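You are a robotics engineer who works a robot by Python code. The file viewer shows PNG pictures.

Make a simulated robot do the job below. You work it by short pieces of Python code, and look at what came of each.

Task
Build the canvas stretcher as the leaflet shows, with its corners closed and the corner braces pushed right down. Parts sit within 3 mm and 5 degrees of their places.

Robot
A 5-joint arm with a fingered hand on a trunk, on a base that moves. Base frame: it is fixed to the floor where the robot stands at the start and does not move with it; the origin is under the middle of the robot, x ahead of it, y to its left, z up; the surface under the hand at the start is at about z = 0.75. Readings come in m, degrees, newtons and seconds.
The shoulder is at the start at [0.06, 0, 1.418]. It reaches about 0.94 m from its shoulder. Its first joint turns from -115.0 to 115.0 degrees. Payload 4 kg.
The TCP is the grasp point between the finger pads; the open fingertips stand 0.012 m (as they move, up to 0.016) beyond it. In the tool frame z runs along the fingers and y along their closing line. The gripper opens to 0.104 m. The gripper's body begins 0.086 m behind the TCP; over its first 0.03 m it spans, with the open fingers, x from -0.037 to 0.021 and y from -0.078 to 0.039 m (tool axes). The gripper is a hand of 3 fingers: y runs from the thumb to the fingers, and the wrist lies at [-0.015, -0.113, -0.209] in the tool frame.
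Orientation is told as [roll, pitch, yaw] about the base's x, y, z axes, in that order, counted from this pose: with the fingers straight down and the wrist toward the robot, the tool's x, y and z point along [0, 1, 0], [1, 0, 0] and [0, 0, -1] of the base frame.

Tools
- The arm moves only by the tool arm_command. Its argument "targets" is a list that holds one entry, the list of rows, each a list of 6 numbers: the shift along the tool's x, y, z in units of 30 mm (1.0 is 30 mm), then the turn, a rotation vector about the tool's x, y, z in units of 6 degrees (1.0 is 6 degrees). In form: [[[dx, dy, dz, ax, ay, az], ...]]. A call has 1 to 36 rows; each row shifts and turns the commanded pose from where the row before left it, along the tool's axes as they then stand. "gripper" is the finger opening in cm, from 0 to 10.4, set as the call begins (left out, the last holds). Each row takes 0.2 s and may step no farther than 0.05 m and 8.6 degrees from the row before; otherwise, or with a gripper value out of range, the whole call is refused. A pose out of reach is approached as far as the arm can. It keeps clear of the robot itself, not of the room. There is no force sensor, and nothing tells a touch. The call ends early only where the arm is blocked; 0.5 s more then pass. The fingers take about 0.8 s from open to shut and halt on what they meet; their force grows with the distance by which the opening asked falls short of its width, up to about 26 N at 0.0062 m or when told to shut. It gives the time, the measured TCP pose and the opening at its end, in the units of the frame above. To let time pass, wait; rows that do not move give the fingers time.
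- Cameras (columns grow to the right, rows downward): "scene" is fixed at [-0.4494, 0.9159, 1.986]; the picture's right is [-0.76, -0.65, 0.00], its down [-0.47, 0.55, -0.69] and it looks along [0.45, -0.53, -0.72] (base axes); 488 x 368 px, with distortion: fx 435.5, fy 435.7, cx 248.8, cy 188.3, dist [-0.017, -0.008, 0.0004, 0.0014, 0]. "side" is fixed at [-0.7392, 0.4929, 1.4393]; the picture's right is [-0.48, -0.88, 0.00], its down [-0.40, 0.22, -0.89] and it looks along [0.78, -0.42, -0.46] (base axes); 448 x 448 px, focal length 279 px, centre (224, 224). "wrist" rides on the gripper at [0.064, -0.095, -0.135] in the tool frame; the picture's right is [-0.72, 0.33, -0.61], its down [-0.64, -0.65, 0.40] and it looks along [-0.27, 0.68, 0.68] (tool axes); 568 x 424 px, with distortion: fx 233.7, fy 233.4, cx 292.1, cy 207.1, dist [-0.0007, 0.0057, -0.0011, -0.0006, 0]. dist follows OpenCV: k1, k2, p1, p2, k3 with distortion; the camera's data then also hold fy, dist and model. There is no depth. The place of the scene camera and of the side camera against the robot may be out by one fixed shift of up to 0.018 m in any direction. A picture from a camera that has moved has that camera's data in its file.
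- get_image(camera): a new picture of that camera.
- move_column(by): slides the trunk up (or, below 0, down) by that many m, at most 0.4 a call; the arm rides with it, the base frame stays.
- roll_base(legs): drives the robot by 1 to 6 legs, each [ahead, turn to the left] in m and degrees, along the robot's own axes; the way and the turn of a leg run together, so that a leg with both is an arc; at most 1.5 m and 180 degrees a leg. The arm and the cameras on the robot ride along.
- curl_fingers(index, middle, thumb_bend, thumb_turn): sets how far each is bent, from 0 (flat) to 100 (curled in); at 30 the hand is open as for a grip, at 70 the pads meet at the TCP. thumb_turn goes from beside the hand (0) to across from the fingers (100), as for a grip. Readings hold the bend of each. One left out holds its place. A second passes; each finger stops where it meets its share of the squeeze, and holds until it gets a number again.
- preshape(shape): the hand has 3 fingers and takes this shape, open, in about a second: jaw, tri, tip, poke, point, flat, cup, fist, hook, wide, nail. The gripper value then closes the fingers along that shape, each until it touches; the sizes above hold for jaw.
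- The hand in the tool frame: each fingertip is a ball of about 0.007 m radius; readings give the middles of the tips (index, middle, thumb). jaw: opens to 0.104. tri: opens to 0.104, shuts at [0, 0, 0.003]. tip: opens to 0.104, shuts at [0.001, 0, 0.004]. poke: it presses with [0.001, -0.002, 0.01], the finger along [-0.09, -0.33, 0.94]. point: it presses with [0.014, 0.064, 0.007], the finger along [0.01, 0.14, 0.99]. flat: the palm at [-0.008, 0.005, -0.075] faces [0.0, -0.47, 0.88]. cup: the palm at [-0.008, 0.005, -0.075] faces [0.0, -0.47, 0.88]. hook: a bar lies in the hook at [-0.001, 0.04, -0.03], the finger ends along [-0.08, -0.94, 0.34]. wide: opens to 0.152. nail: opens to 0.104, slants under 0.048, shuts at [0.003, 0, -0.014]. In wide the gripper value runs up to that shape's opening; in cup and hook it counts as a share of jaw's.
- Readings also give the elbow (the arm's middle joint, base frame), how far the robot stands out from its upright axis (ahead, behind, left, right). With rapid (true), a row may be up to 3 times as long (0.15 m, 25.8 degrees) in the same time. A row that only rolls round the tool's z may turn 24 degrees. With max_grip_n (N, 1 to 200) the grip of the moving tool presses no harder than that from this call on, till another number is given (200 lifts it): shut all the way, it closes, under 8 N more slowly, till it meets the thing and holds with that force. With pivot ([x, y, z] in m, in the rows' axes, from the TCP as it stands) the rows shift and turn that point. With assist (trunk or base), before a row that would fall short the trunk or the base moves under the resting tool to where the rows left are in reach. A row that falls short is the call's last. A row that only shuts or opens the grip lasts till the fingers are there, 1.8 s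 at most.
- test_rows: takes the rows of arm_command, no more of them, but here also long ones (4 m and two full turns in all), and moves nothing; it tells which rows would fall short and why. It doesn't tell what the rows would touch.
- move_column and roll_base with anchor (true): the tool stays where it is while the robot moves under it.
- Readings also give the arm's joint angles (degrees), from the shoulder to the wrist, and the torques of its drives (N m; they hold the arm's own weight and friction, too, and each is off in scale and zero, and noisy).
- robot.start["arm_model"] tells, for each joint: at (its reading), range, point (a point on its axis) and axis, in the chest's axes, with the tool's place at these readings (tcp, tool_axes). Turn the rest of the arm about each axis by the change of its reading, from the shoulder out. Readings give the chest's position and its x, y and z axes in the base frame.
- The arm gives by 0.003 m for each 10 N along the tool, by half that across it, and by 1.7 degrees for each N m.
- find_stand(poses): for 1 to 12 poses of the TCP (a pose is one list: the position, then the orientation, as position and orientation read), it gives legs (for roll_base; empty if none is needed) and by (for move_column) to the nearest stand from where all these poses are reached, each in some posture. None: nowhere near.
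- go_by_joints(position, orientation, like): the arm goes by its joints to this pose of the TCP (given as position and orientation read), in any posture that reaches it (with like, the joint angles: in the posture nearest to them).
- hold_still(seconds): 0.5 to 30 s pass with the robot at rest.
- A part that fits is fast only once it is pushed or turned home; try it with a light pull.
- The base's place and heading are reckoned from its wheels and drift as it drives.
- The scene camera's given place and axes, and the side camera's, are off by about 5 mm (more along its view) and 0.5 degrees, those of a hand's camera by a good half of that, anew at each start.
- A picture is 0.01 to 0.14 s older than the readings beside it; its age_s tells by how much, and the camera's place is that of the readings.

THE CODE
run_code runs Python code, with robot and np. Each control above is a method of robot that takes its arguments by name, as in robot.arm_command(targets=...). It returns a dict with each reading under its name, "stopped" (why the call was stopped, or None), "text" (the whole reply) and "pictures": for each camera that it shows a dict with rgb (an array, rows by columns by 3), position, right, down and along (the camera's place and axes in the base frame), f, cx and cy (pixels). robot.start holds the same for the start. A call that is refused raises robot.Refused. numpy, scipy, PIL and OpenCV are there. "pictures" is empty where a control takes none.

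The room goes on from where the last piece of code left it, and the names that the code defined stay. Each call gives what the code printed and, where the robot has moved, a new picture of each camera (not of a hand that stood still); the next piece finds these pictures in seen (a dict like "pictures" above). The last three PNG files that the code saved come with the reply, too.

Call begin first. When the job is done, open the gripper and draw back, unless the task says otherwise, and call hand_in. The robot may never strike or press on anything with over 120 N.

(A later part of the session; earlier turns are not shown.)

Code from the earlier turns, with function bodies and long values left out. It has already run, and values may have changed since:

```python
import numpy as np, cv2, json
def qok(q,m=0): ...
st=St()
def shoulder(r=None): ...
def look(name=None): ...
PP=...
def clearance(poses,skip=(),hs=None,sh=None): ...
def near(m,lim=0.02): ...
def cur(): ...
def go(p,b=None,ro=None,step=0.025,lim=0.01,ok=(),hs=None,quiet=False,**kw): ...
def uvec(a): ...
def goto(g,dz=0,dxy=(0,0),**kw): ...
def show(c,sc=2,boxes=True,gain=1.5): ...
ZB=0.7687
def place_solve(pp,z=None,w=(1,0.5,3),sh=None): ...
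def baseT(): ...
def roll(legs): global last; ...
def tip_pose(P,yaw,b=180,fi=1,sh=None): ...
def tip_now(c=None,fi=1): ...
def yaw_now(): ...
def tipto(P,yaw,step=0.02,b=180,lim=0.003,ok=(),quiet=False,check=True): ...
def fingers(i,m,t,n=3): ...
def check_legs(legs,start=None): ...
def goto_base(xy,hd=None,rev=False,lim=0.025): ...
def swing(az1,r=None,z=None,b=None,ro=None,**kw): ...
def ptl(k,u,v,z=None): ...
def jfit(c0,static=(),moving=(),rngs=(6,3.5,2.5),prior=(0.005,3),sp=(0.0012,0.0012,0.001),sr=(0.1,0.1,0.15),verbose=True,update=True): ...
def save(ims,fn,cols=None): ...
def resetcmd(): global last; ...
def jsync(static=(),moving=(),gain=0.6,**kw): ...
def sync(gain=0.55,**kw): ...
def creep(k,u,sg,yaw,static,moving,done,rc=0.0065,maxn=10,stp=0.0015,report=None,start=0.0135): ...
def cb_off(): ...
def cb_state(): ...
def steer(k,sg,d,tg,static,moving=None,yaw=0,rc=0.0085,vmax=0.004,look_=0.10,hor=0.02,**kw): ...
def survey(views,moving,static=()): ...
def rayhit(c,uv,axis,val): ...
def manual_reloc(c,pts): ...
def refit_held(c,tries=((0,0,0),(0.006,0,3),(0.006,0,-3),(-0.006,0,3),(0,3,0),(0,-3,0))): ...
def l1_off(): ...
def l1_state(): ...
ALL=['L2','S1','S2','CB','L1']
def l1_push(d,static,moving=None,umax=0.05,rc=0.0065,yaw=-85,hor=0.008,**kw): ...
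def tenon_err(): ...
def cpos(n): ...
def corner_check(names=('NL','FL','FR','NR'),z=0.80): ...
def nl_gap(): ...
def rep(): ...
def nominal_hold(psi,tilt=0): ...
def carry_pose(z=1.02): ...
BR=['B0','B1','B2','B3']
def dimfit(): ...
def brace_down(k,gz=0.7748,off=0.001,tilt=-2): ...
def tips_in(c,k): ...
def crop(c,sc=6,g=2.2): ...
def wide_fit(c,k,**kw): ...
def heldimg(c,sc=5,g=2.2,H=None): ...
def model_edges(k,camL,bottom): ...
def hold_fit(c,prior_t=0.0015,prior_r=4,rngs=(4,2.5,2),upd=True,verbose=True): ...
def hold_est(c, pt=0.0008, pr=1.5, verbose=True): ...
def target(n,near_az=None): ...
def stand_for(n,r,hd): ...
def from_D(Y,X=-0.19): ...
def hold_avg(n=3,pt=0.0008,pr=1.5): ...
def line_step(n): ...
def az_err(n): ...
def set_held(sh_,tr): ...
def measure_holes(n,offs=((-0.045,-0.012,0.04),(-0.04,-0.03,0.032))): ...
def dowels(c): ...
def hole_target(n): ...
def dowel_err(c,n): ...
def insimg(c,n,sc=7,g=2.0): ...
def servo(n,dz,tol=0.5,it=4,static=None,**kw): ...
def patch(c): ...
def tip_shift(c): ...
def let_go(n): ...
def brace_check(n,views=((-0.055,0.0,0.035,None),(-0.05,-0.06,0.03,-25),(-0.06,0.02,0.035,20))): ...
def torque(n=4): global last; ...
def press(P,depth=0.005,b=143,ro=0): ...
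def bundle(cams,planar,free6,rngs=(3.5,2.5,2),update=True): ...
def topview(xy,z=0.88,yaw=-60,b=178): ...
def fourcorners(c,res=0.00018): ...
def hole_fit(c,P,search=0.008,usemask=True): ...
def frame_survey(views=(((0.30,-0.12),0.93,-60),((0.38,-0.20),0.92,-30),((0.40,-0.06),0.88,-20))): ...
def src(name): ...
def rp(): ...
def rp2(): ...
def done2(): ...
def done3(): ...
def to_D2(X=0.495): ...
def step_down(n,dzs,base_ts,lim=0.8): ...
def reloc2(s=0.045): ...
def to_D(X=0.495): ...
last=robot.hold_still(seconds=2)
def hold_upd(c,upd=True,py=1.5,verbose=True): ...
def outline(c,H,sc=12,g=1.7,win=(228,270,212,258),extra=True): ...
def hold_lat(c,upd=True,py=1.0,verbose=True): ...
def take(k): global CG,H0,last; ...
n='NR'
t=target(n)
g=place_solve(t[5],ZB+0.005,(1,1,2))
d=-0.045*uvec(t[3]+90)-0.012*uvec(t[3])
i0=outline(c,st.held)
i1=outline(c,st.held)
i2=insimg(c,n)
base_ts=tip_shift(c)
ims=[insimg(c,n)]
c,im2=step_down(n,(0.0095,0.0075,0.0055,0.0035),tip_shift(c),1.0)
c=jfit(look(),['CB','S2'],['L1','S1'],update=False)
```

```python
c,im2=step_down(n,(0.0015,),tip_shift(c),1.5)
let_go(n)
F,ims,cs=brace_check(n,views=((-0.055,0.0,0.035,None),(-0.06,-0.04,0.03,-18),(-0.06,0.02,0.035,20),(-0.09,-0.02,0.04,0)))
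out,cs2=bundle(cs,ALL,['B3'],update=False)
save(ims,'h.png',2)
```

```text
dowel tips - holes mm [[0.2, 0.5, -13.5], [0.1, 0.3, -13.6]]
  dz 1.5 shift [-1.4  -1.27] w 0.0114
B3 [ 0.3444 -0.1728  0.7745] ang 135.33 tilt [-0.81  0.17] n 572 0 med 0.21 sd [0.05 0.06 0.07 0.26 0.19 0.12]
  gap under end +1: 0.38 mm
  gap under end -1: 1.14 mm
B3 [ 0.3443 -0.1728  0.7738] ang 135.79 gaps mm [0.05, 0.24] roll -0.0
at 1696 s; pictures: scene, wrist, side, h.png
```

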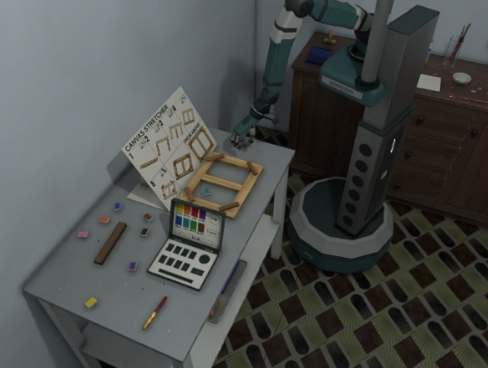

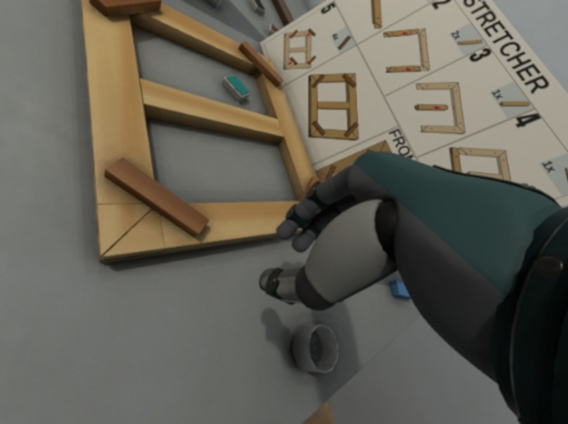

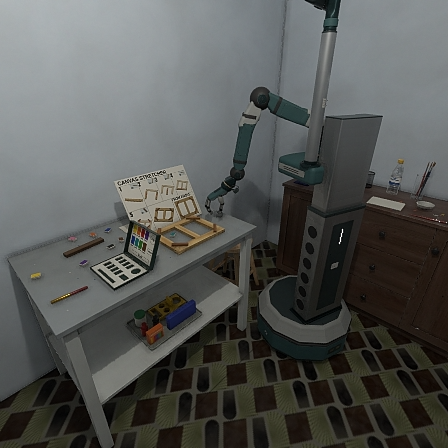

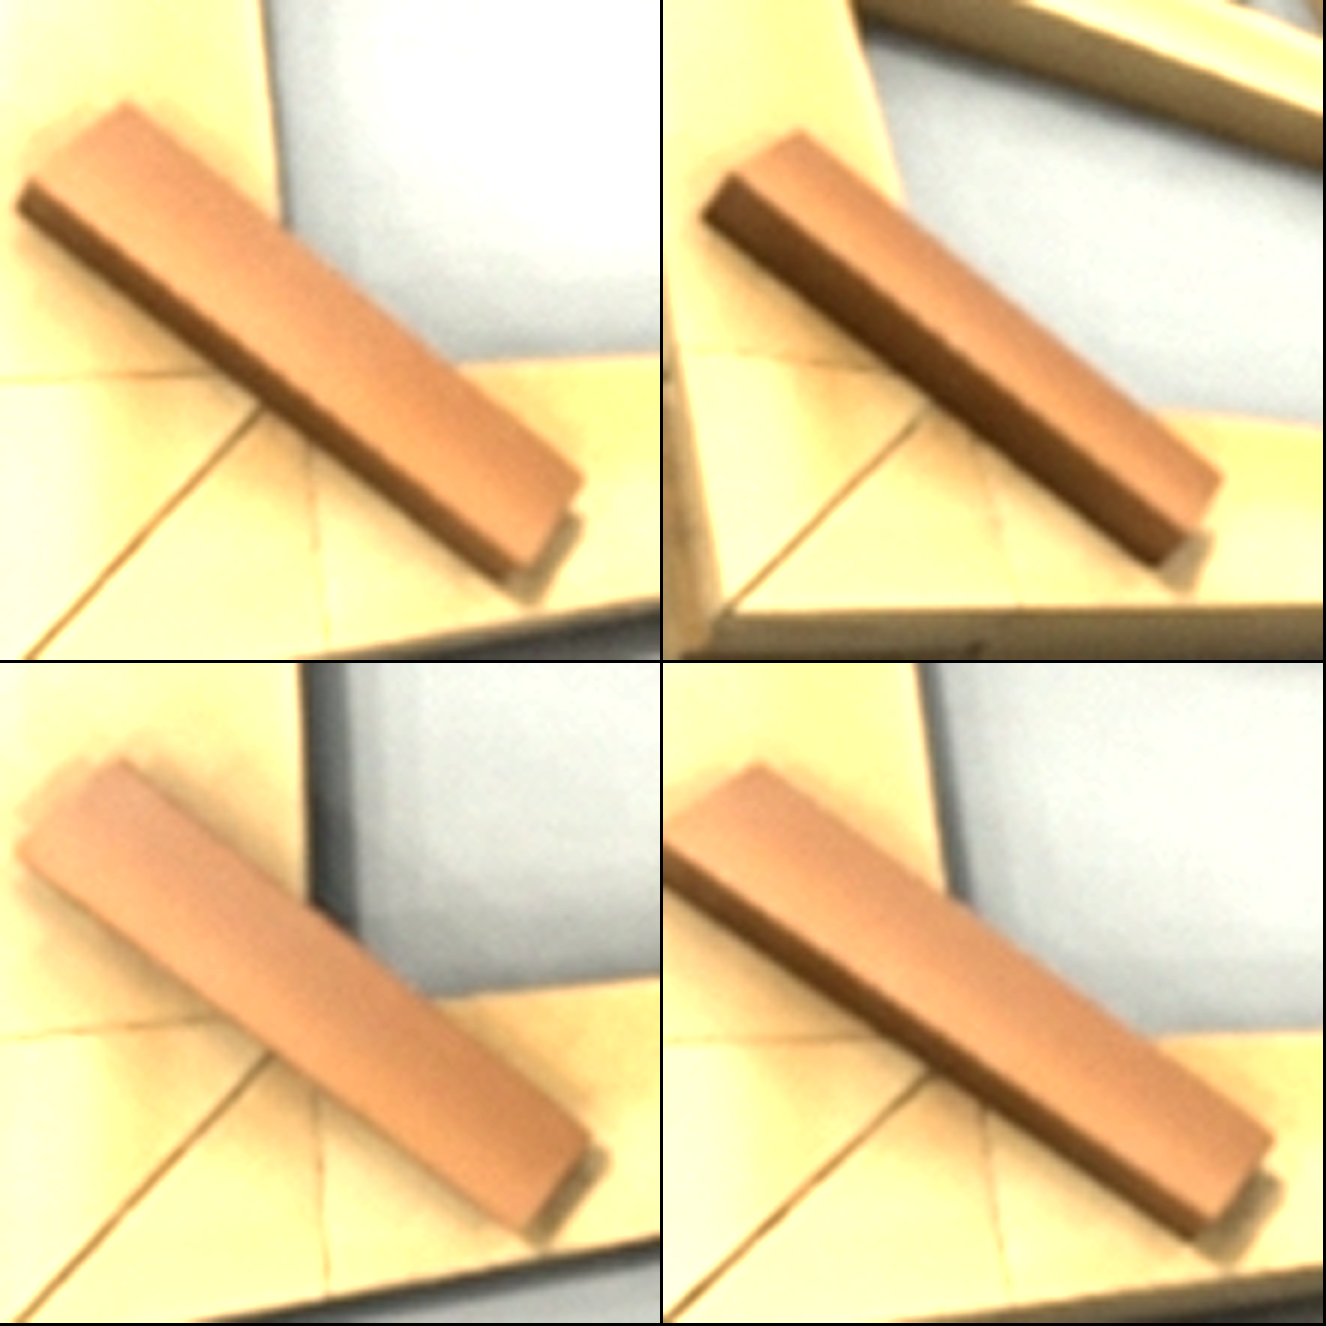

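```python
PP['B3']=[0.3443,-0.1728,135.6]
p,b_,ro=cur(); go(p+[-0.02,-0.02,0.08],quiet=True); swing(45,0.47,1.02,145,0,quiet=True)
b,h=baseT(); L=(-0.19-b[0])/np.cos(np.radians(h)); print(check_legs([(L,0)])); roll([(L,0)]); resetcmd()
swing(5,0.45,1.02,145,0,quiet=True)
goto_base((-0.19,0.11),0,False); resetcmd(); swing(-20,0.50,1.02,148,0,quiet=True); c=reloc2(); print(baseT())
b,h=baseT(); L=(-0.085-b[0]); print(check_legs([(L,0)])); roll([(L,0)]); c=reloc2(0.012); print(baseT(),shoulder())
fingers(46,15,100)
cams=frame_survey((((0.30,-0.12),0.93,-60),((0.38,-0.20),0.92,-30),((0.40,-0.06),0.88,-20)))
save([show(cams[-1],2)],'v.png')
```

```text
({}, array([-0.19, -0.53]), np.float64(-19.5))
base [-0.187 -0.53 ] -19.8
reset None [-0.8  0.8  0.1] [ 0.07  0.07 -0.  ]
plan [[0.0, 109.855], [0.639, 0.0], [0.0, -90.035]] ({}, array([-0.19,  0.11]), np.float64(0.0))
base [-0.19  -0.529] 88.4
base [-0.19  -0.531] 90.1
base [-0.184  0.122] 88.7
base [-0.186  0.122] 2.6
reset None [ 1.  -0.8  2.3] [-0.09 -0.04  0.  ]
reloc [16.1  2.5 -0.1] [ 0.14  0.06 -0.3 ] 41 0.13
reloc [-0.   0.1 -0.2] [ 0.13  0.05 -0.01] 40 0.08
reset None [-0.  -0.1  0. ] [0. 0. 0.]
(array([-0.1686,  0.127 ]), np.float64(2.244169528572007))
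({}, array([-0.085,  0.13 ]), np.float64(2.2))
base [-0.086  0.13 ] 2.1
reloc [0.5 1.6 0.7] [-0.    0.05  0.01] 32 0.1
reloc [ 0.  -0.1  0.7] [0.   0.06 0.01] 32 0.1
reset None [-1.1 -0.7  1. ] [-0.09  0.04  0.01]
(array([-0.0848,  0.132 ]), np.float64(2.1661242273802124)) [-0.0248  0.1343  1.226 ]
[46.0, 15.0, 100.0, 95.0] [[0.0065, 0.0386, 0.0041], [-0.0109, 0.0833, -0.0023], [-0.0039, 0.023, -0.0164]] [0.0265 0.0483 0.0007]
L2 [ 0.5286 -0.0563 90.6626] +- [0.05 0.32 0.02] 3
S1 [ 0.4292 -0.1906  0.7018] +- [0.2  0.05 0.04] 2
S2 [   0.4261    0.0733 -179.6307] +- [0. 0. 0.] 1
CB [ 0.4256 -0.0588  0.5803] +- [0.06 0.08 0.02] 3
L1 [  0.3244  -0.06   -89.6017] +- [0.05 1.23 0.02] 3
S1 rel: to go -1.0 mm; outward offset far 1.1 near 1.2 mm; ang 0.04
S2 rel: to go -0.9 mm; outward offset far -1.7 near -0.7 mm; ang -0.29
CB rel: to go 1.0 mm; left of line far -1.4 near -1.1 mm; ang -0.08
L1 rel: to go left -0.3 right 0.9 mm; left of line -1.3 mm; ang -0.26
at 1737 s; pictures: scene, wrist, side, v.png
```

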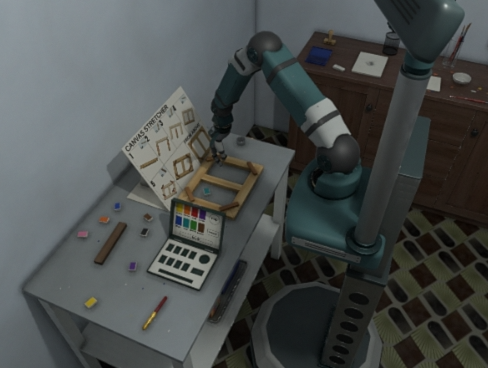

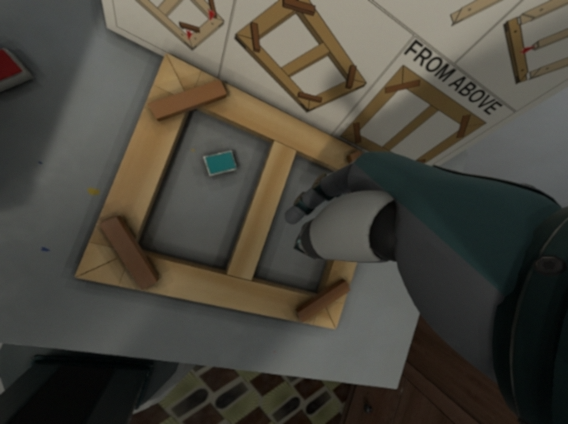

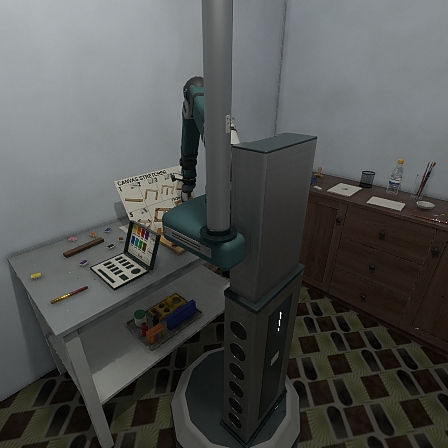

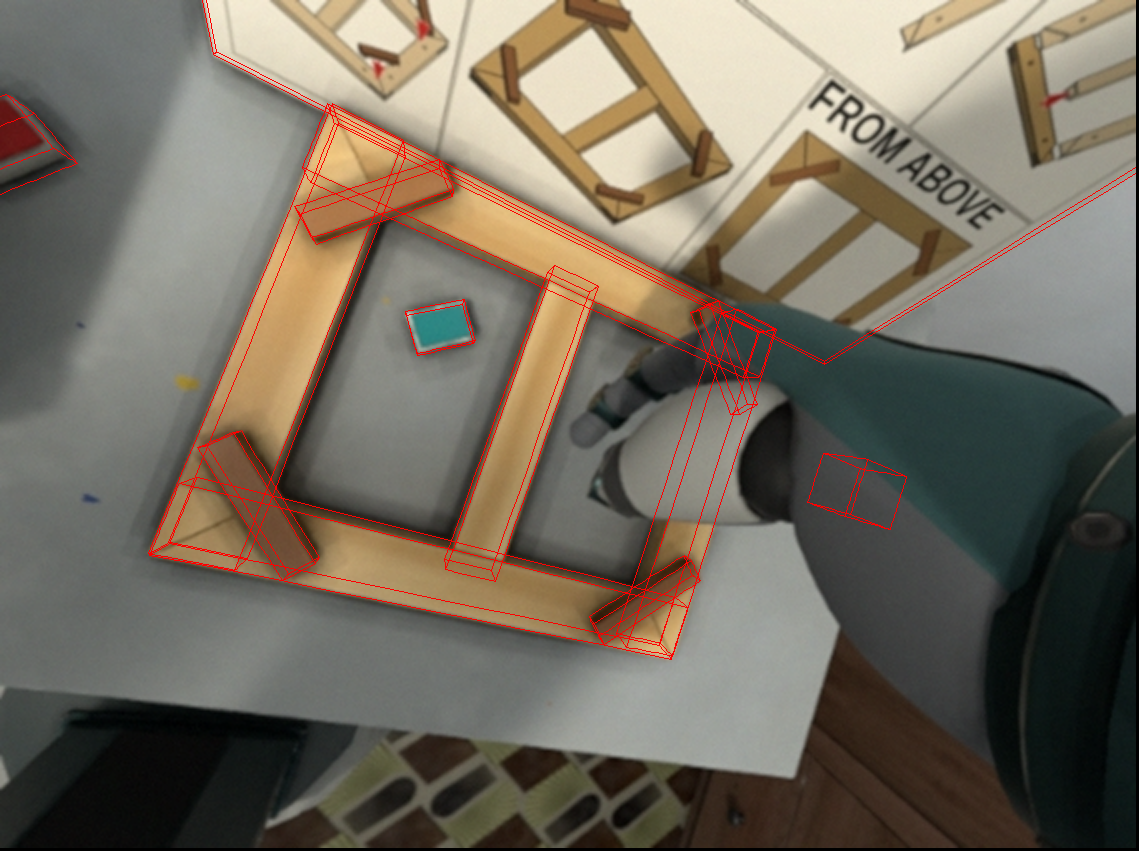

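```python
st.noholes=tuple(ALL)
PP['L2'][1]=-0.0575; PP['L1'][1]=-0.0597; PP['S1'][0]=0.4286; PP['S2'][0]=0.4256
PP['B0']=[0.5112,-0.1702,45.8]
c=jsync(['CB'],['B0','B1','B2','B3'],update=False)
def press_pose(P,b=165):
    d=np.array(P)-shoulder(); az=np.degrees(np.arctan2(d[1],d[0])); g=tip_pose(P,az,b)
    for _ in range(3): g=tip_pose(P,g['az'],b)
    return g
for k in BR:
    for s in(1,-1):
        P=ptl(k,s*0.024,0,ZB+0.010+0.007); g=press_pose(P); W=g['p']+g['R']@[-0.015,-0.113,-0.209]
        print(k,s,np.round(P,3),'wrist-tip',np.round((W-P)[:2]*1000),np.round(g['q']),qok(g['q'],-1),near(clearance([(g['p'],g['R'])]),0.015))
```

```text
cam [ 0.5 -0.   0.1] lm 16 | CB n94 h0 m0.16; B0 n0 h0 m9.00 (0.5112 -0.1702 45.80); B1 n106 h0 m0.50 (0.3413 0.0527 46.19); B2 n103 h0 m0.43 (0.5085 0.0558 137.26); B3 n111 h0 m0.13 (0.3438 -0.1740 136.29);
B0 1 [ 0.528 -0.153  0.786] wrist-tip [-94.  45.] [30. 63.  0. 89.  0. 13.  0.] True {'B0': (0.0, 'mtip'), 'L2': (0.01, 'mtip')}
B0 -1 [ 0.494 -0.187  0.786] wrist-tip [-91.  52.] [34. 62.  0. 92.  0. 11.  0.] True {'B0': (0.0, 'mtip'), 'S1': (0.01, 'mtip')}
B1 1 [0.358 0.07  0.786] wrist-tip [-104.   14.] [ 12.  52.   0. 135.   0. -22.   0.] True {'B1': (0.0, 'mtip'), 'S2': (0.01, 'mtip')}
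B1 -1 [0.325 0.036 0.786] wrist-tip [-101.   26.] [ 19.  52.   0. 139.   0. -26.   0.] True {'B1': (0.0, 'mtip'), 'L1': (0.01, 'mtip')}
B2 1 [0.491 0.072 0.786] wrist-tip [-104.    9.] [ 10.  55.   0. 112.   0.  -2.   0.] True {'B2': (0.0, 'mtip'), 'S2': (0.01, 'mtip')}
B2 -1 [0.526 0.039 0.786] wrist-tip [-104.   15.] [ 12.  58.   0. 104.   0.   3.   0.] True {'B2': (0.0, 'mtip'), 'L2': (0.01, 'mtip')}
B3 1 [ 0.327 -0.156  0.786] wrist-tip [-83.  64.] [ 42.  53.   0. 124.   0. -11.   0.] True {'B3': (0.0, 'mtip'), 'L1': (0.01, 'mtip')}
B3 -1 [ 0.361 -0.19   0.786] wrist-tip [-82.  65.] [ 43.  54.   0. 115.   0.  -4.   0.] True {'B3': (0.0, 'mtip'), 'S1': (0.01, 'mtip')}
at 1737 s; pictures: none, as the robot has not moved
```

```python
def press2(k,s,depth=0.004,b=180,ref=('CB','L2'),u=0.024):
    P=ptl(k,s*u,0,ZB+0.010+0.007); g=press_pose(P,b); yaw=g['az']; t=tip_now()
    zt=max(t[2],P[2]+0.02)
    if t[2]<zt-0.002: tipto(np.r_[t[:2],zt],yaw_now(),b=cur()[1],check=False,quiet=True)
    tipto(np.r_[P[:2],min(zt,P[2]+0.05)],yaw,0.03,b=b,quiet=True); c=jsync(list(ref),verbose=False)
    tipto(P+[0,0,0.010],yaw,0.015,b=b,quiet=True); c=jsync(list(ref),verbose=False)
    tipto(P+[0,0,0.003],yaw,0.007,b=b,check=False,quiet=True); c=jsync(list(ref),verbose=False); t0=torque(); r=np.linalg.norm((P-shoulder())[:2]); out=[]
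    for d in np.arange(0.0,depth+1e-6,0.002):
        tipto(P-[0,0,d],yaw,0.003,b=b,check=False,quiet=True); t1=torque(); c=jfit(look(),list(ref),verbose=False)
        tip=c['tcp'][0]+c['tcp'][1]@np.array(last['fingertips'][1]); nom=tip_now(c)
        print('  %s%+d asked %.0f: unbent tip %s real tip %s force ~%.1f N bend %s'%(k,s,d*1000,np.round((nom-P)*1000,1),np.round((tip-P)*1000,1),(t1[1]-t0[1])/r,last['bend'][1]))
    tipto(P+[0,0,0.004],yaw,0.004,b=b,check=False,quiet=True); tipto(P+[0,0,0.02],yaw,0.01,b=b,check=False,quiet=True); return c
c=press2('B1',1,0.004)
c=jsync(['CB'],['L1','S2','L2'],update=False)
save([show(c,2)],'v.png')
```

```text
B1+1 asked 0: unbent tip [0.6 0.9 1.9] real tip [1.1 1.1 2.8] force ~4.7 N bend 15.0
  B1+1 asked 2: unbent tip [1.5 0.4 1.9] real tip [1.3 0.2 2.6] force ~6.2 N bend 16.0
  B1+1 asked 4: unbent tip [ 1.5 -0.1  1.6] real tip [2.4 1.  2. ] force ~11.0 N bend 16.0
cam [-0.6 -0.8  0.7] lm 8 | CB n16 h0 m0.17; L1 n20 h0 m0.05 (0.3237 -0.0609 -89.46); S2 n82 h0 m0.10 (0.4237 0.0739 -179.70); L2 n115 h0 m0.19 (0.5290 -0.0559 90.84);
at 1751 s; pictures: scene, wrist, side, v.png
```

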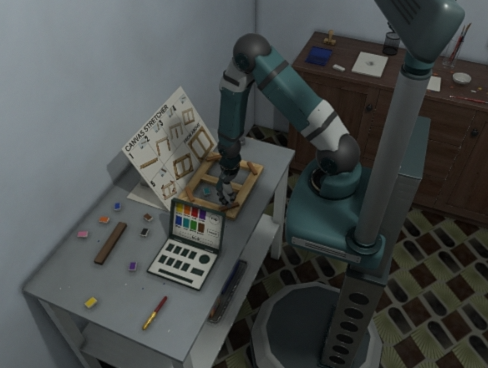

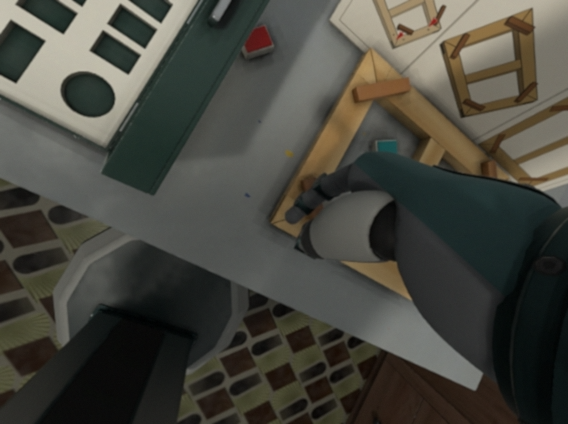

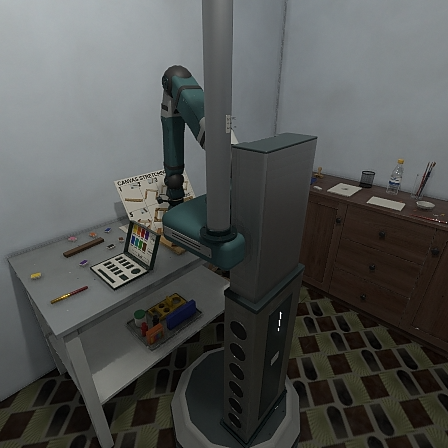

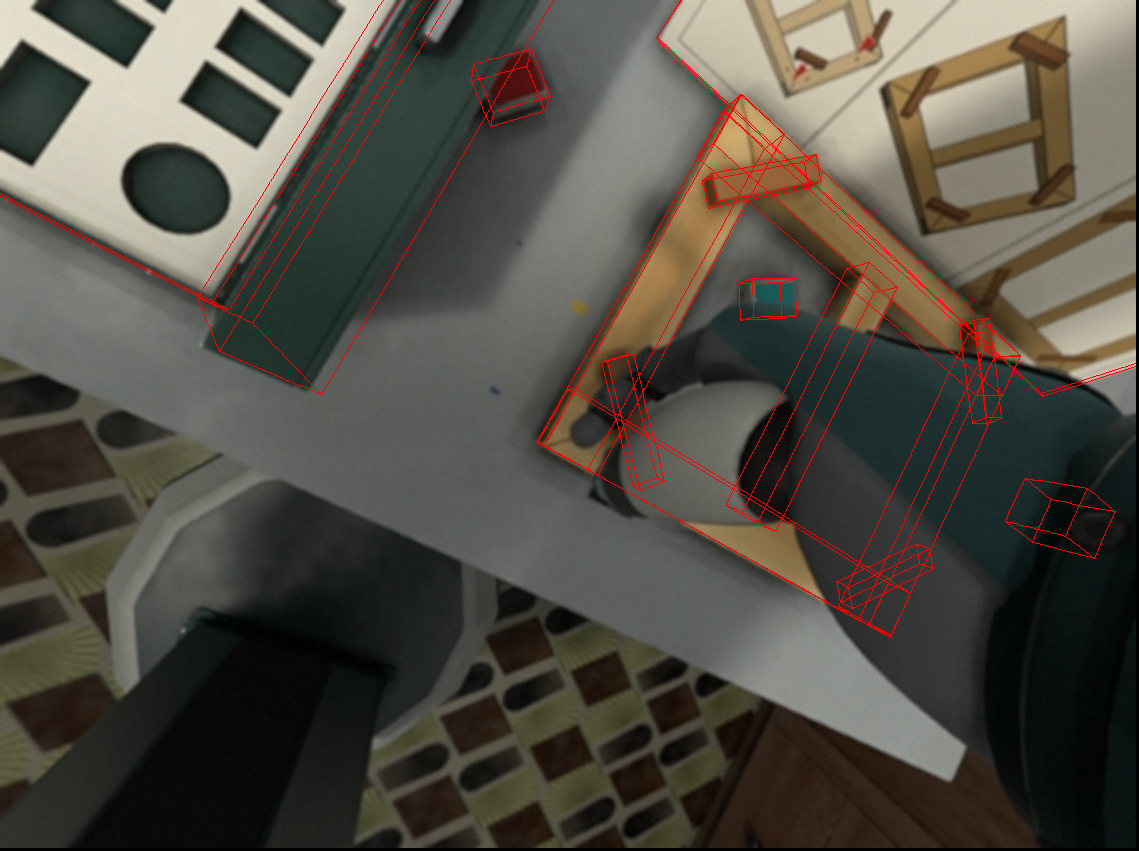

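```python
def press3(P,name,depth=0.003,b=180,ref=('CB','L2'),d0=-0.001):
    P=np.array(P,float); g=press_pose(P,b); yaw=g['az']; t=tip_now()
    zt=max(t[2],ZB+0.04)
    if t[2]<zt-0.002: tipto(np.r_[t[:2],zt],yaw_now(),b=cur()[1],check=False,quiet=True)
    tipto(np.r_[P[:2],min(zt,P[2]+0.05)],yaw,0.03,b=b,quiet=True); c=jsync(list(ref),verbose=False)
    tipto(P+[0,0,0.010],yaw,0.015,b=b,quiet=True); c=jsync(list(ref),verbose=False)
    tipto(P+[0,0,0.0045],yaw,0.007,b=b,check=False,quiet=True); c=jsync(list(ref),verbose=False); t0=torque(); r=np.linalg.norm((P-shoulder())[:2]); txt=name
    for d in np.arange(d0,depth+1e-6,0.002):
        tipto(P-[0,0,d],yaw,0.003,b=b,check=False,quiet=True); t1=torque(); c=jfit(look(),list(ref),verbose=False); nom=tip_now(c)
        txt+=' | %.0f: %s %.0fN'%(d*1000,np.round((nom-P)*1000,1),(t1[1]-t0[1])/r)
    print(txt,last['bend'][1])
    tipto(P+[0,0,0.005],yaw,0.004,b=b,check=False,quiet=True); tipto(P+[0,0,0.02],yaw,0.01,b=b,check=False,quiet=True); return c
c=press3(ptl('S2',0.02,0,ZB+0.007),'S2 top',0.003)
c=press3(ptl('B1',-0.024,0,ZB+0.017),'B1-',0.005)
c=press3(ptl('L1',-0.045,0,ZB+0.007),'L1 top',0.003)
```

```text
S2 top | -1: [-1.1 -0.4  0.9] -1N | 1: [-0.5 -0.5  0.6] 2N | 3: [1.  0.1 0.1] 7N 17.0
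B1- | -1: [1.1 0.4 1.9] -1N | 1: [0.4 0.  0.5] 1N | 3: [ 2.2  0.  -0.2] 5N | 5: [ 3.1 -0.3 -0.1] 12N 18.0
L1 top | -1: [-0.5  0.4  0.6] -0N | 1: [-0.3  0.4 -0.6] 0N | 3: [ 0.9 -0.2 -1.5] 4N 19.0
at 1788 s; pictures: scene, wrist, side
```

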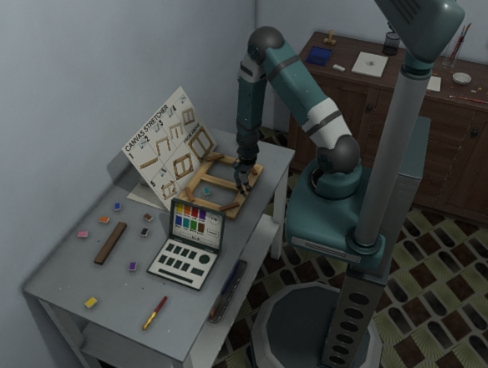

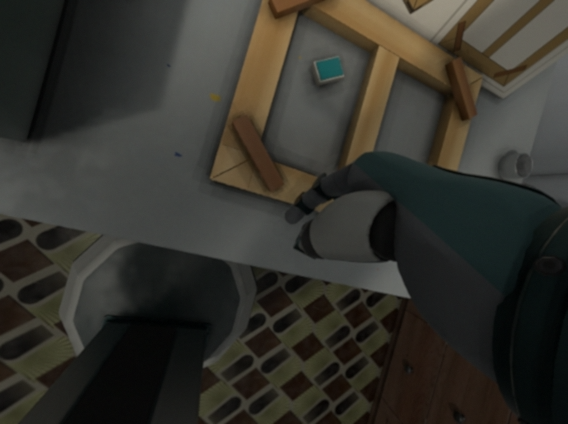

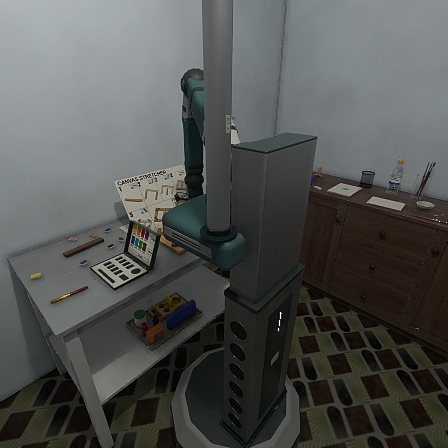

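```python
for k,ref in(('B3',('CB','L2')),('B0',('CB','S2')),('B2',('CB','L2'))):
    for s in(1,-1):
        fingers(46,15,100,2)
        c=press3(ptl(k,s*0.024,0,ZB+0.017),'%s%+d'%(k,s),0.0045,ref=ref,d0=0.0005)
tipto([0.45,0.0,0.85],-30,0.03,quiet=True)
fingers(46,15,100,2)
cams=frame_survey((((0.30,-0.12),0.93,-60),((0.38,-0.20),0.92,-30),((0.40,-0.06),0.88,-20)))
save(fourcorners(cams[-1])[:2]+fourcorners(cams[0])[2:],'c.png',2)
```

```text
[46.0, 15.0, 100.0, 95.0] [[0.0065, 0.0386, 0.0041], [-0.0113, 0.0847, -0.0026], [-0.0078, 0.0236, -0.0135]] [0.0265 0.0489 0.0034]
B3+1 | 0: [1.3 1.2 1.2] 5N | 2: [ 1.7 -0.3  1. ] 8N | 5: [ 2.4 -0.6  1.2] 13N 16.0
[46.0, 15.0, 100.0, 95.0] [[0.0065, 0.0386, 0.0041], [-0.0114, 0.085, -0.0032], [-0.0078, 0.0236, -0.0135]] [0.0265 0.0486 0.0034]
B3-1 | 0: [ 1.6 -0.7  0.8] 4N | 2: [ 2.3 -1.2  0.5] 6N | 5: [ 2.7 -2.5 -0.2] 10N 15.0
[46.0, 15.0, 100.0, 95.0] [[0.0065, 0.0386, 0.0041], [-0.0108, 0.0836, -0.0037], [-0.0078, 0.0236, -0.0135]] [0.0265 0.0474 0.0034]
B0+1 | 0: [-0.6 -0.5  1.7] 3N | 2: [-0.3 -0.9  1.3] 8N | 5: [ 0.5 -1.6  1.2] 10N 16.0
[46.0, 15.0, 100.0, 95.0] [[0.0065, 0.0386, 0.0041], [-0.0109, 0.0855, -0.0032], [-0.0078, 0.0236, -0.0135]] [0.0265 0.0489 0.0034]
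B0-1 | 0: [ 1.6 -0.2  0.7] 3N | 2: [ 1.6 -1.4  0.3] 5N | 5: [ 3.3 -2.6 -0.3] 9N 16.0
[46.0, 15.0, 100.0, 95.0] [[0.0065, 0.0386, 0.0041], [-0.0106, 0.0858, -0.0026], [-0.0078, 0.0236, -0.0135]] [0.0265 0.0496 0.0034]
B2+1 | 0: [1.5 0.1 0.4] 3N | 2: [ 1.1  0.6 -0.1] 7N | 5: [ 3.1  0.8 -0.1] 11N 16.0
[46.0, 15.0, 100.0, 95.0] [[0.0065, 0.0386, 0.0041], [-0.011, 0.0845, -0.0028], [-0.0078, 0.0236, -0.0135]] [0.0265 0.0486 0.0034]
B2-1 | 0: [0.6 0.8 1.1] 5N | 2: [1.2 0.3 1. ] 8N | 5: [2.2 0.5 1. ] 10N 16.0
[46.0, 15.0, 100.0, 95.0] [[0.0065, 0.0386, 0.0041], [-0.0107, 0.0847, -0.0033], [-0.0078, 0.0236, -0.0135]] [0.0265 0.0483 0.0034]
L2 [ 0.5287 -0.056  90.6369] +- [0.1  0.21 0.02] 3
S1 [ 0.4303 -0.1914  0.7191] +- [0.12 0.04 0.05] 2
S2 [   0.4257    0.0741 -179.7007] +- [0. 0. 0.] 1
CB [ 0.4258 -0.0588  0.5974] +- [0.18 0.08 0.01] 3
L1 [  0.3244  -0.0589 -89.16  ] +- [0.1  1.21 0.02] 3
S1 rel: to go -2.1 mm; outward offset far 2.2 near 2.5 mm; ang 0.08
S2 rel: to go -0.4 mm; outward offset far -1.3 near -0.1 mm; ang -0.34
CB rel: to go 1.0 mm; left of line far -1.7 near -1.6 mm; ang -0.04
L1 rel: to go left 0.8 right -0.1 mm; left of line -0.6 mm; ang 0.20
at 1892 s; pictures: scene, wrist, side, c.png
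```

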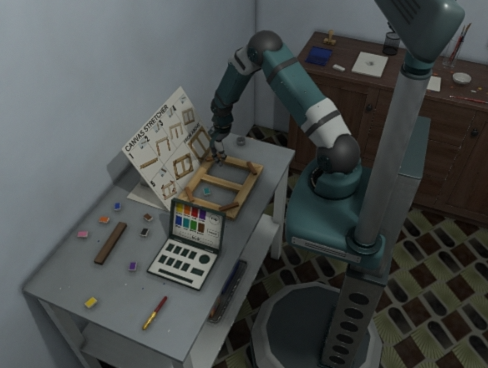

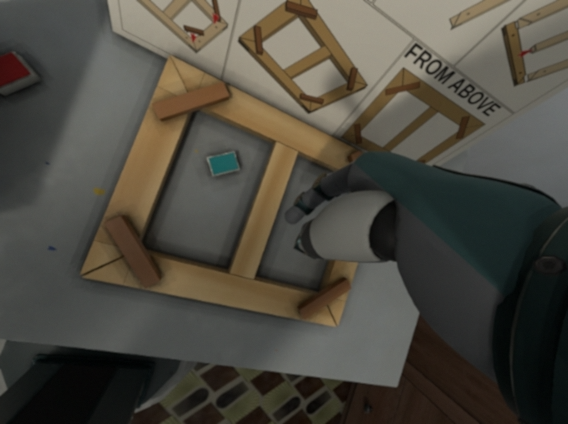

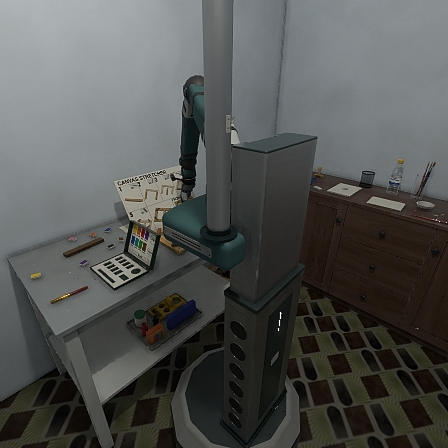

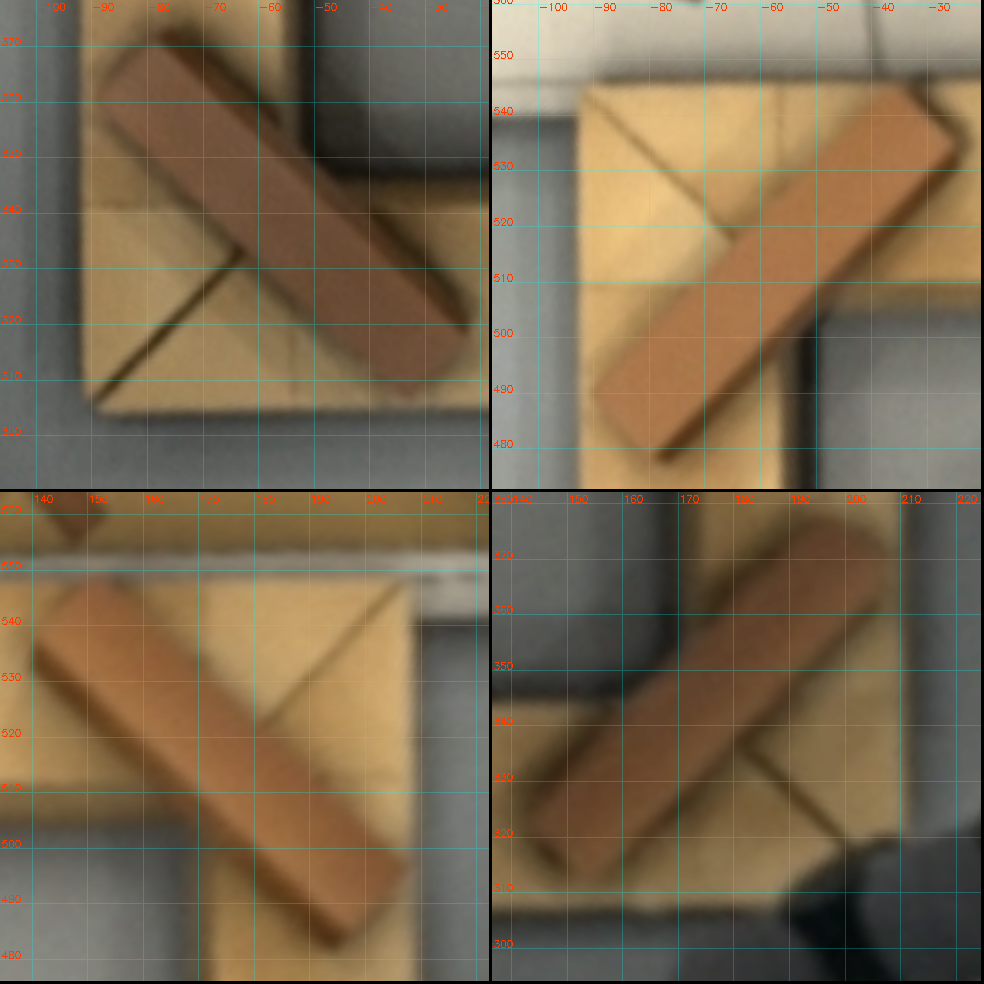

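```python
PP['L2'][1]=-0.0575; PP['L1'][1]=-0.0597; PP['S1'][0]=0.4286; PP['S2'][0]=0.4256
def mk_done(k,axis,sign,lim,static,watch):
    P0={j:list(PP[j]) for j in [k]+watch}; first={}
    def done():
        c=jfit(look(),static,[k]+watch,verbose=False,update=False); txt='      '
        for j in [k]+watch:
            v=c['fit'][j]['v']; first.setdefault(j,v.copy()); txt+='%s n%d %s %.2f; '%(j,c['fit'][j]['n'],np.round((v[:2]-first[j][:2])*1000,2),v[2]-first[j][2])
        print(txt,'lm',c['n']); return sign*(c['fit'][k]['v'][axis]-first[k][axis])>lim
    return done
c=creep('S2',0.0,-1,-70,['L2'],['S2'],mk_done('S2',1,-1,0.0012,['L2'],['CB']),rc=0.0125,maxn=8,stp=0.0008,start=0.017)
tipto([0.42,0.06,0.85],-60,0.03,quiet=True)
topview((0.40,-0.06),0.88,-20); c=jsync([],ALL,update=False); save(fourcorners(c)[:2],'c.png',2)
```

```text
cam [-1.4 -1.5  1.5] lm 3 | L2 n94 h0 m0.41; S2 n49 h0 m0.09 (0.4240 0.0734 -179.30);
tip at [0.4259 0.1085 0.759 ] [ -2.3 -35.    8.3]
   tip [0.4266 0.1048 0.759 ] in part [ -2.5 -30.6   8.3] bend [46.0, 15.0, 100.0, 95.0]
      S2 n47 [0. 0.] 0.00; CB n72 [0. 0.] 0.00;  lm 4
   tip [0.4259 0.1031 0.7599] in part [ -1.9 -29.3   9.2] bend [46.0, 15.0, 100.0, 95.0]
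      S2 n50 [-0.02  0.09] -0.01; CB n72 [0.07 0.21] 0.06;  lm 3
   tip [0.4266 0.1027 0.7592] in part [ -2.9 -28.5   8.5] bend [46.0, 15.0, 100.0, 95.0]
      S2 n48 [-0.07  0.02] -0.13; CB n72 [0.02 0.1 ] 0.01;  lm 3
   tip [0.4265 0.1024 0.7592] in part [ -3.  -29.8   8.5] bend [46.0, 15.0, 100.0, 95.0]
      S2 n46 [-0.47 -1.6 ] 0.37; CB n72 [-0.05  0.16] -0.07;  lm 3
cam [-1.  -0.9  0.6] lm 17 | L2 n106 h0 m0.17 (0.5288 -0.0574 90.58); S1 n29 h0 m0.11 (0.4300 -0.1910 1.10); S2 n108 h0 m0.14 (0.4262 0.0729 -179.39); CB n93 h0 m0.16 (0.4258 -0.0587 0.59); L1 n136 h0 m0.12 (0.3243 -0.0582 -89.15);
at 1906 s; pictures: scene, wrist, side, c.png
```

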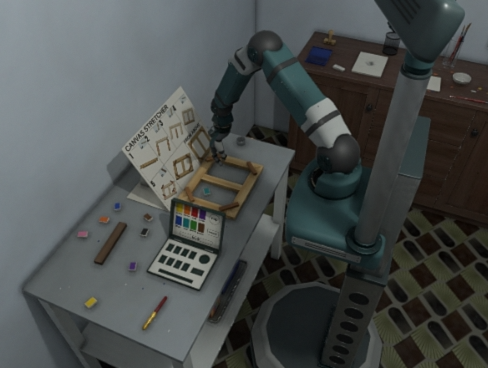

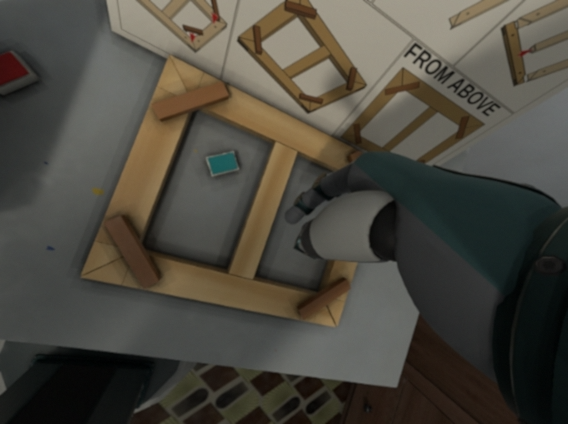

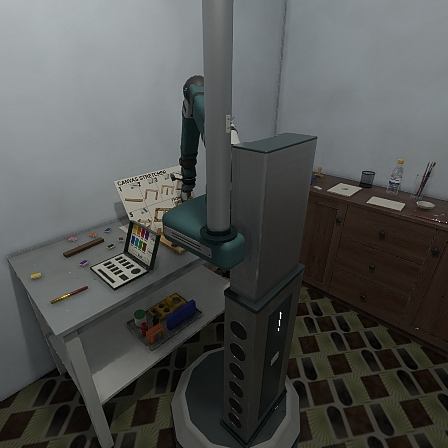

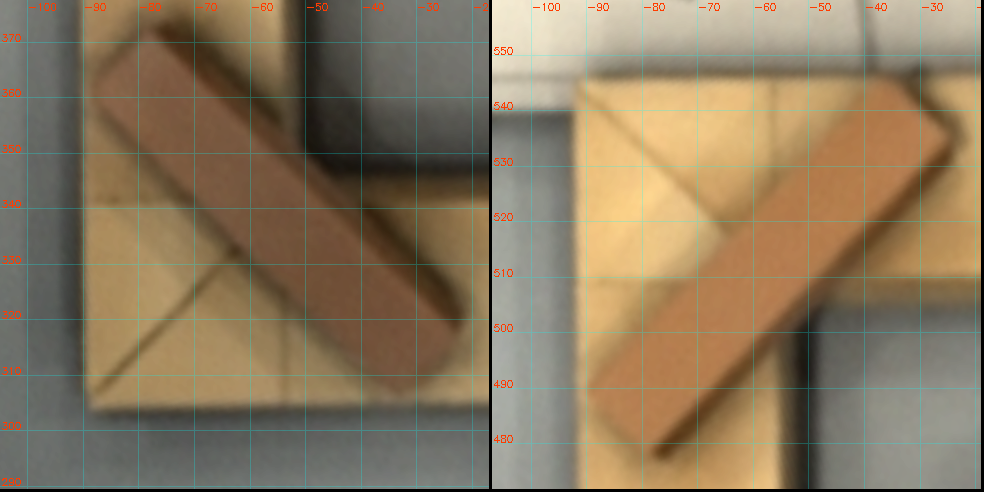

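```python
PP['S2']=[0.4256,0.0729,-179.39]; PP['S1']=[0.4286,-0.1914,0.72]
c=creep('S1',0.0,-1,-20,['L1','CB'],['S1'],mk_done('S1',1,1,0.0011,['L1'],['CB']),rc=0.008,maxn=8,stp=0.0008)
PP['S1'][0]=0.4286
tipto([0.40,-0.21,0.83],-30,0.03,quiet=True)
c=jsync([],['L1','S1','CB'],update=False); i1=fourcorners(c)[2:]
src('l1_push')
save(i1,'c.png',2)
```

```text
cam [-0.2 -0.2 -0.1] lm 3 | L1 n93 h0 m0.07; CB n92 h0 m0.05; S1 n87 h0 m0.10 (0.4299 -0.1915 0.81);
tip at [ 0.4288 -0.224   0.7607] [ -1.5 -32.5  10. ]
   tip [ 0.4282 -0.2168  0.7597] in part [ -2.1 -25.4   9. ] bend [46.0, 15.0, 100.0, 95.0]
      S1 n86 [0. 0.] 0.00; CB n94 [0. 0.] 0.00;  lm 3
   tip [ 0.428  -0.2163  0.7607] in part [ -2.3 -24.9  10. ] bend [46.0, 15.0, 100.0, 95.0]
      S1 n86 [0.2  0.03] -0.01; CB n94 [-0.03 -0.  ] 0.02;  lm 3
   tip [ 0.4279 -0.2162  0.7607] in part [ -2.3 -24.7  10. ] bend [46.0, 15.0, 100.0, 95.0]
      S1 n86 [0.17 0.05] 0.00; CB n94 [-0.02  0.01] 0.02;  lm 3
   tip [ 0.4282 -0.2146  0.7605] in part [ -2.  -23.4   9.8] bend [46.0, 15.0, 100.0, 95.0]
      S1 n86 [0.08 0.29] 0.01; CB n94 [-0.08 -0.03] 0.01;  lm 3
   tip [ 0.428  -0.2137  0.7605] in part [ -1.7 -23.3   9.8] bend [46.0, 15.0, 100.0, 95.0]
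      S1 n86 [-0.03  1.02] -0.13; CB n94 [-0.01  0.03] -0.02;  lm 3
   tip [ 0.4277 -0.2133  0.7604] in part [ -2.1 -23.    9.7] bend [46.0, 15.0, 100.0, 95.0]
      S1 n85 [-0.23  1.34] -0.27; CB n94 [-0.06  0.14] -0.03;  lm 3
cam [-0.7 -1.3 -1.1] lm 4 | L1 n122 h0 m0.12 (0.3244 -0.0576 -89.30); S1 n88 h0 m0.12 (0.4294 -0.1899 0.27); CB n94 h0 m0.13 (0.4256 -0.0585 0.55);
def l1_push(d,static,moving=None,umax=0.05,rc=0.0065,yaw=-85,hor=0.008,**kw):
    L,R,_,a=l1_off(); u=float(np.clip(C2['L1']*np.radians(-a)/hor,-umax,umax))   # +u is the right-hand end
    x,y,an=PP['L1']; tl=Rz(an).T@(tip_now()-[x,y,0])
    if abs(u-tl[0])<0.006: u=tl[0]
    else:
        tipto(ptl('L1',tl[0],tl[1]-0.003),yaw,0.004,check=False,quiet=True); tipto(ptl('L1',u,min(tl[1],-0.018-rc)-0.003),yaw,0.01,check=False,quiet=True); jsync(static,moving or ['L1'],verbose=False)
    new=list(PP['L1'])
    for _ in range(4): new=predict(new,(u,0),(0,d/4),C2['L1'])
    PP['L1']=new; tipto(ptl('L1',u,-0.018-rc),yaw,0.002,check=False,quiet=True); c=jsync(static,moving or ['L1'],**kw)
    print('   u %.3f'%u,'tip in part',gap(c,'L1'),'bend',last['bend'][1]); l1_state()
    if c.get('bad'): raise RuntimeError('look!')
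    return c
at 1917 s; pictures: scene, wrist, side, c.png
```

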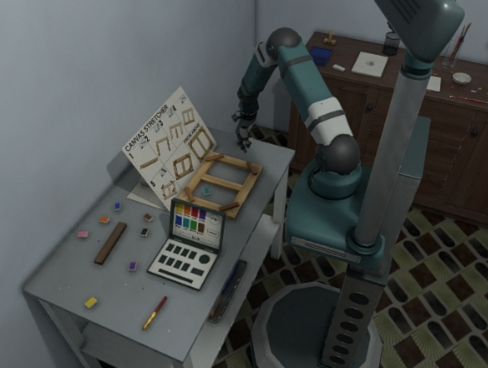

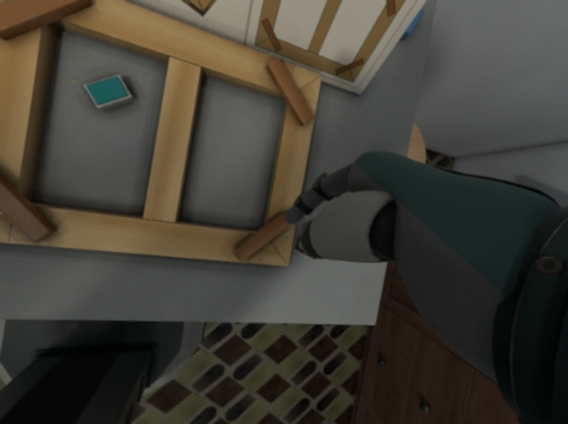

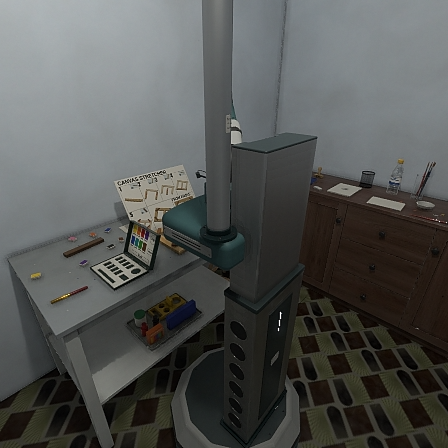

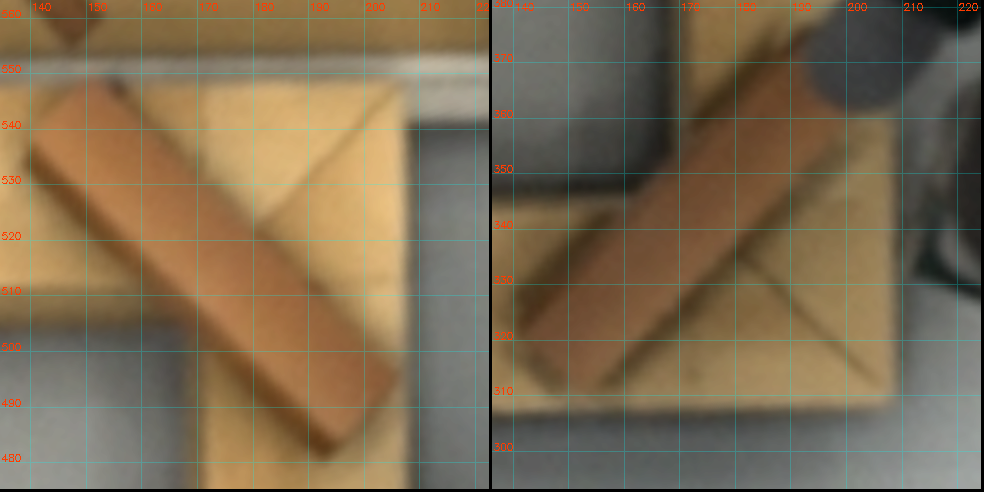

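```python
PP['S1']=[0.4286,-0.1901,0.35]; PP['L1']=[0.3243,-0.0597,-89.25]
tipto([0.33,-0.10,0.83],-60,0.03,quiet=True)
c=creep('L1',-0.03,-1,-85,['CB','L2'],['L1'],mk_done('L1',0,1,0.0007,['L2'],['CB']),rc=0.008,maxn=8,stp=0.0008)
PP['L1'][1]=-0.0597
tipto([0.29,-0.04,0.84],-70,0.03,quiet=True)
cams=frame_survey((((0.30,-0.12),0.93,-60),((0.38,-0.20),0.92,-30),((0.40,-0.06),0.88,-20)))
save(fourcorners(cams[-1])[:2]+fourcorners(cams[0])[2:],'c.png',2)
```

```text
cam [-0.7 -0.4 -0.8] lm 3 | CB n68 h0 m0.12; L2 n10 h0 m0.12; L1 n113 h0 m0.40 (0.3248 -0.0592 -89.22);
tip at [ 0.294  -0.0298  0.7602] [-29.9 -30.5   9.5]
   tip [ 0.2968 -0.0292  0.76  ] in part [-30.2 -27.5   9.3] bend [46.0, 15.0, 100.0, 95.0]
      L1 n111 [0. 0.] 0.00; CB n69 [0. 0.] 0.00;  lm 3
   tip [ 0.2982 -0.0295  0.7602] in part [-29.8 -26.    9.5] bend [46.0, 15.0, 100.0, 95.0]
      L1 n110 [ 0.1  -0.06] 0.02; CB n70 [-0.01  0.02] 0.08;  lm 3
   tip [ 0.2993 -0.0292  0.7601] in part [-29.8 -24.9   9.4] bend [46.0, 15.0, 100.0, 95.0]
      L1 n110 [ 0.2  -0.08] 0.10; CB n70 [ 0.23 -0.1 ] 0.28;  lm 3
   tip [ 0.2993 -0.0293  0.7598] in part [-29.9 -24.9   9.1] bend [46.0, 15.0, 100.0, 95.0]
      L1 n110 [0.26 0.02] 0.09; CB n70 [ 0.2  -0.02] 0.23;  lm 3
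   tip [ 0.3007 -0.0298  0.7598] in part [-29.7 -23.8   9.1] bend [46.0, 15.0, 100.0, 95.0]
      L1 n108 [-0.13 -0.09] -0.00; CB n71 [-0.05 -0.16] 0.11;  lm 3
   tip [ 0.3014 -0.0294  0.76  ] in part [-30.2 -23.3   9.3] bend [46.0, 15.0, 100.0, 95.0]
      L1 n108 [ 0.18 -0.38] 0.05; CB n71 [ 1.09 -0.25] 0.27;  lm 3
   tip [ 0.3016 -0.029   0.7609] in part [-29.9 -23.6  10.2] bend [46.0, 15.0, 100.0, 95.0]
      L1 n106 [ 1.51 -0.05] -0.10; CB n69 [1.86 0.16] 0.29;  lm 3
L2 [ 0.5288 -0.0561 90.5952] +- [0.08 0.46 0.  ] 3
S1 [ 0.4295 -0.1901  0.4288] +- [0.13 0.03 0.01] 2
S2 [   0.4267    0.0734 -179.5036] +- [0. 0. 0.] 1
CB [ 0.4267 -0.0586  0.5271] +- [0.08 0.01 0.04] 2
L1 [  0.3256  -0.0584 -89.4697] +- [0.1  0.01 0.04] 3
S1 rel: to go -1.3 mm; outward offset far 1.2 near 0.6 mm; ang -0.17
S2 rel: to go -1.3 mm; outward offset far -1.6 near -1.3 mm; ang -0.10
CB rel: to go 0.2 mm; left of line far -1.5 near -1.3 mm; ang -0.07
L1 rel: to go left -1.0 right -0.7 mm; left of line -0.2 mm; ang -0.06
at 1934 s; pictures: scene, wrist, side, c.png
```

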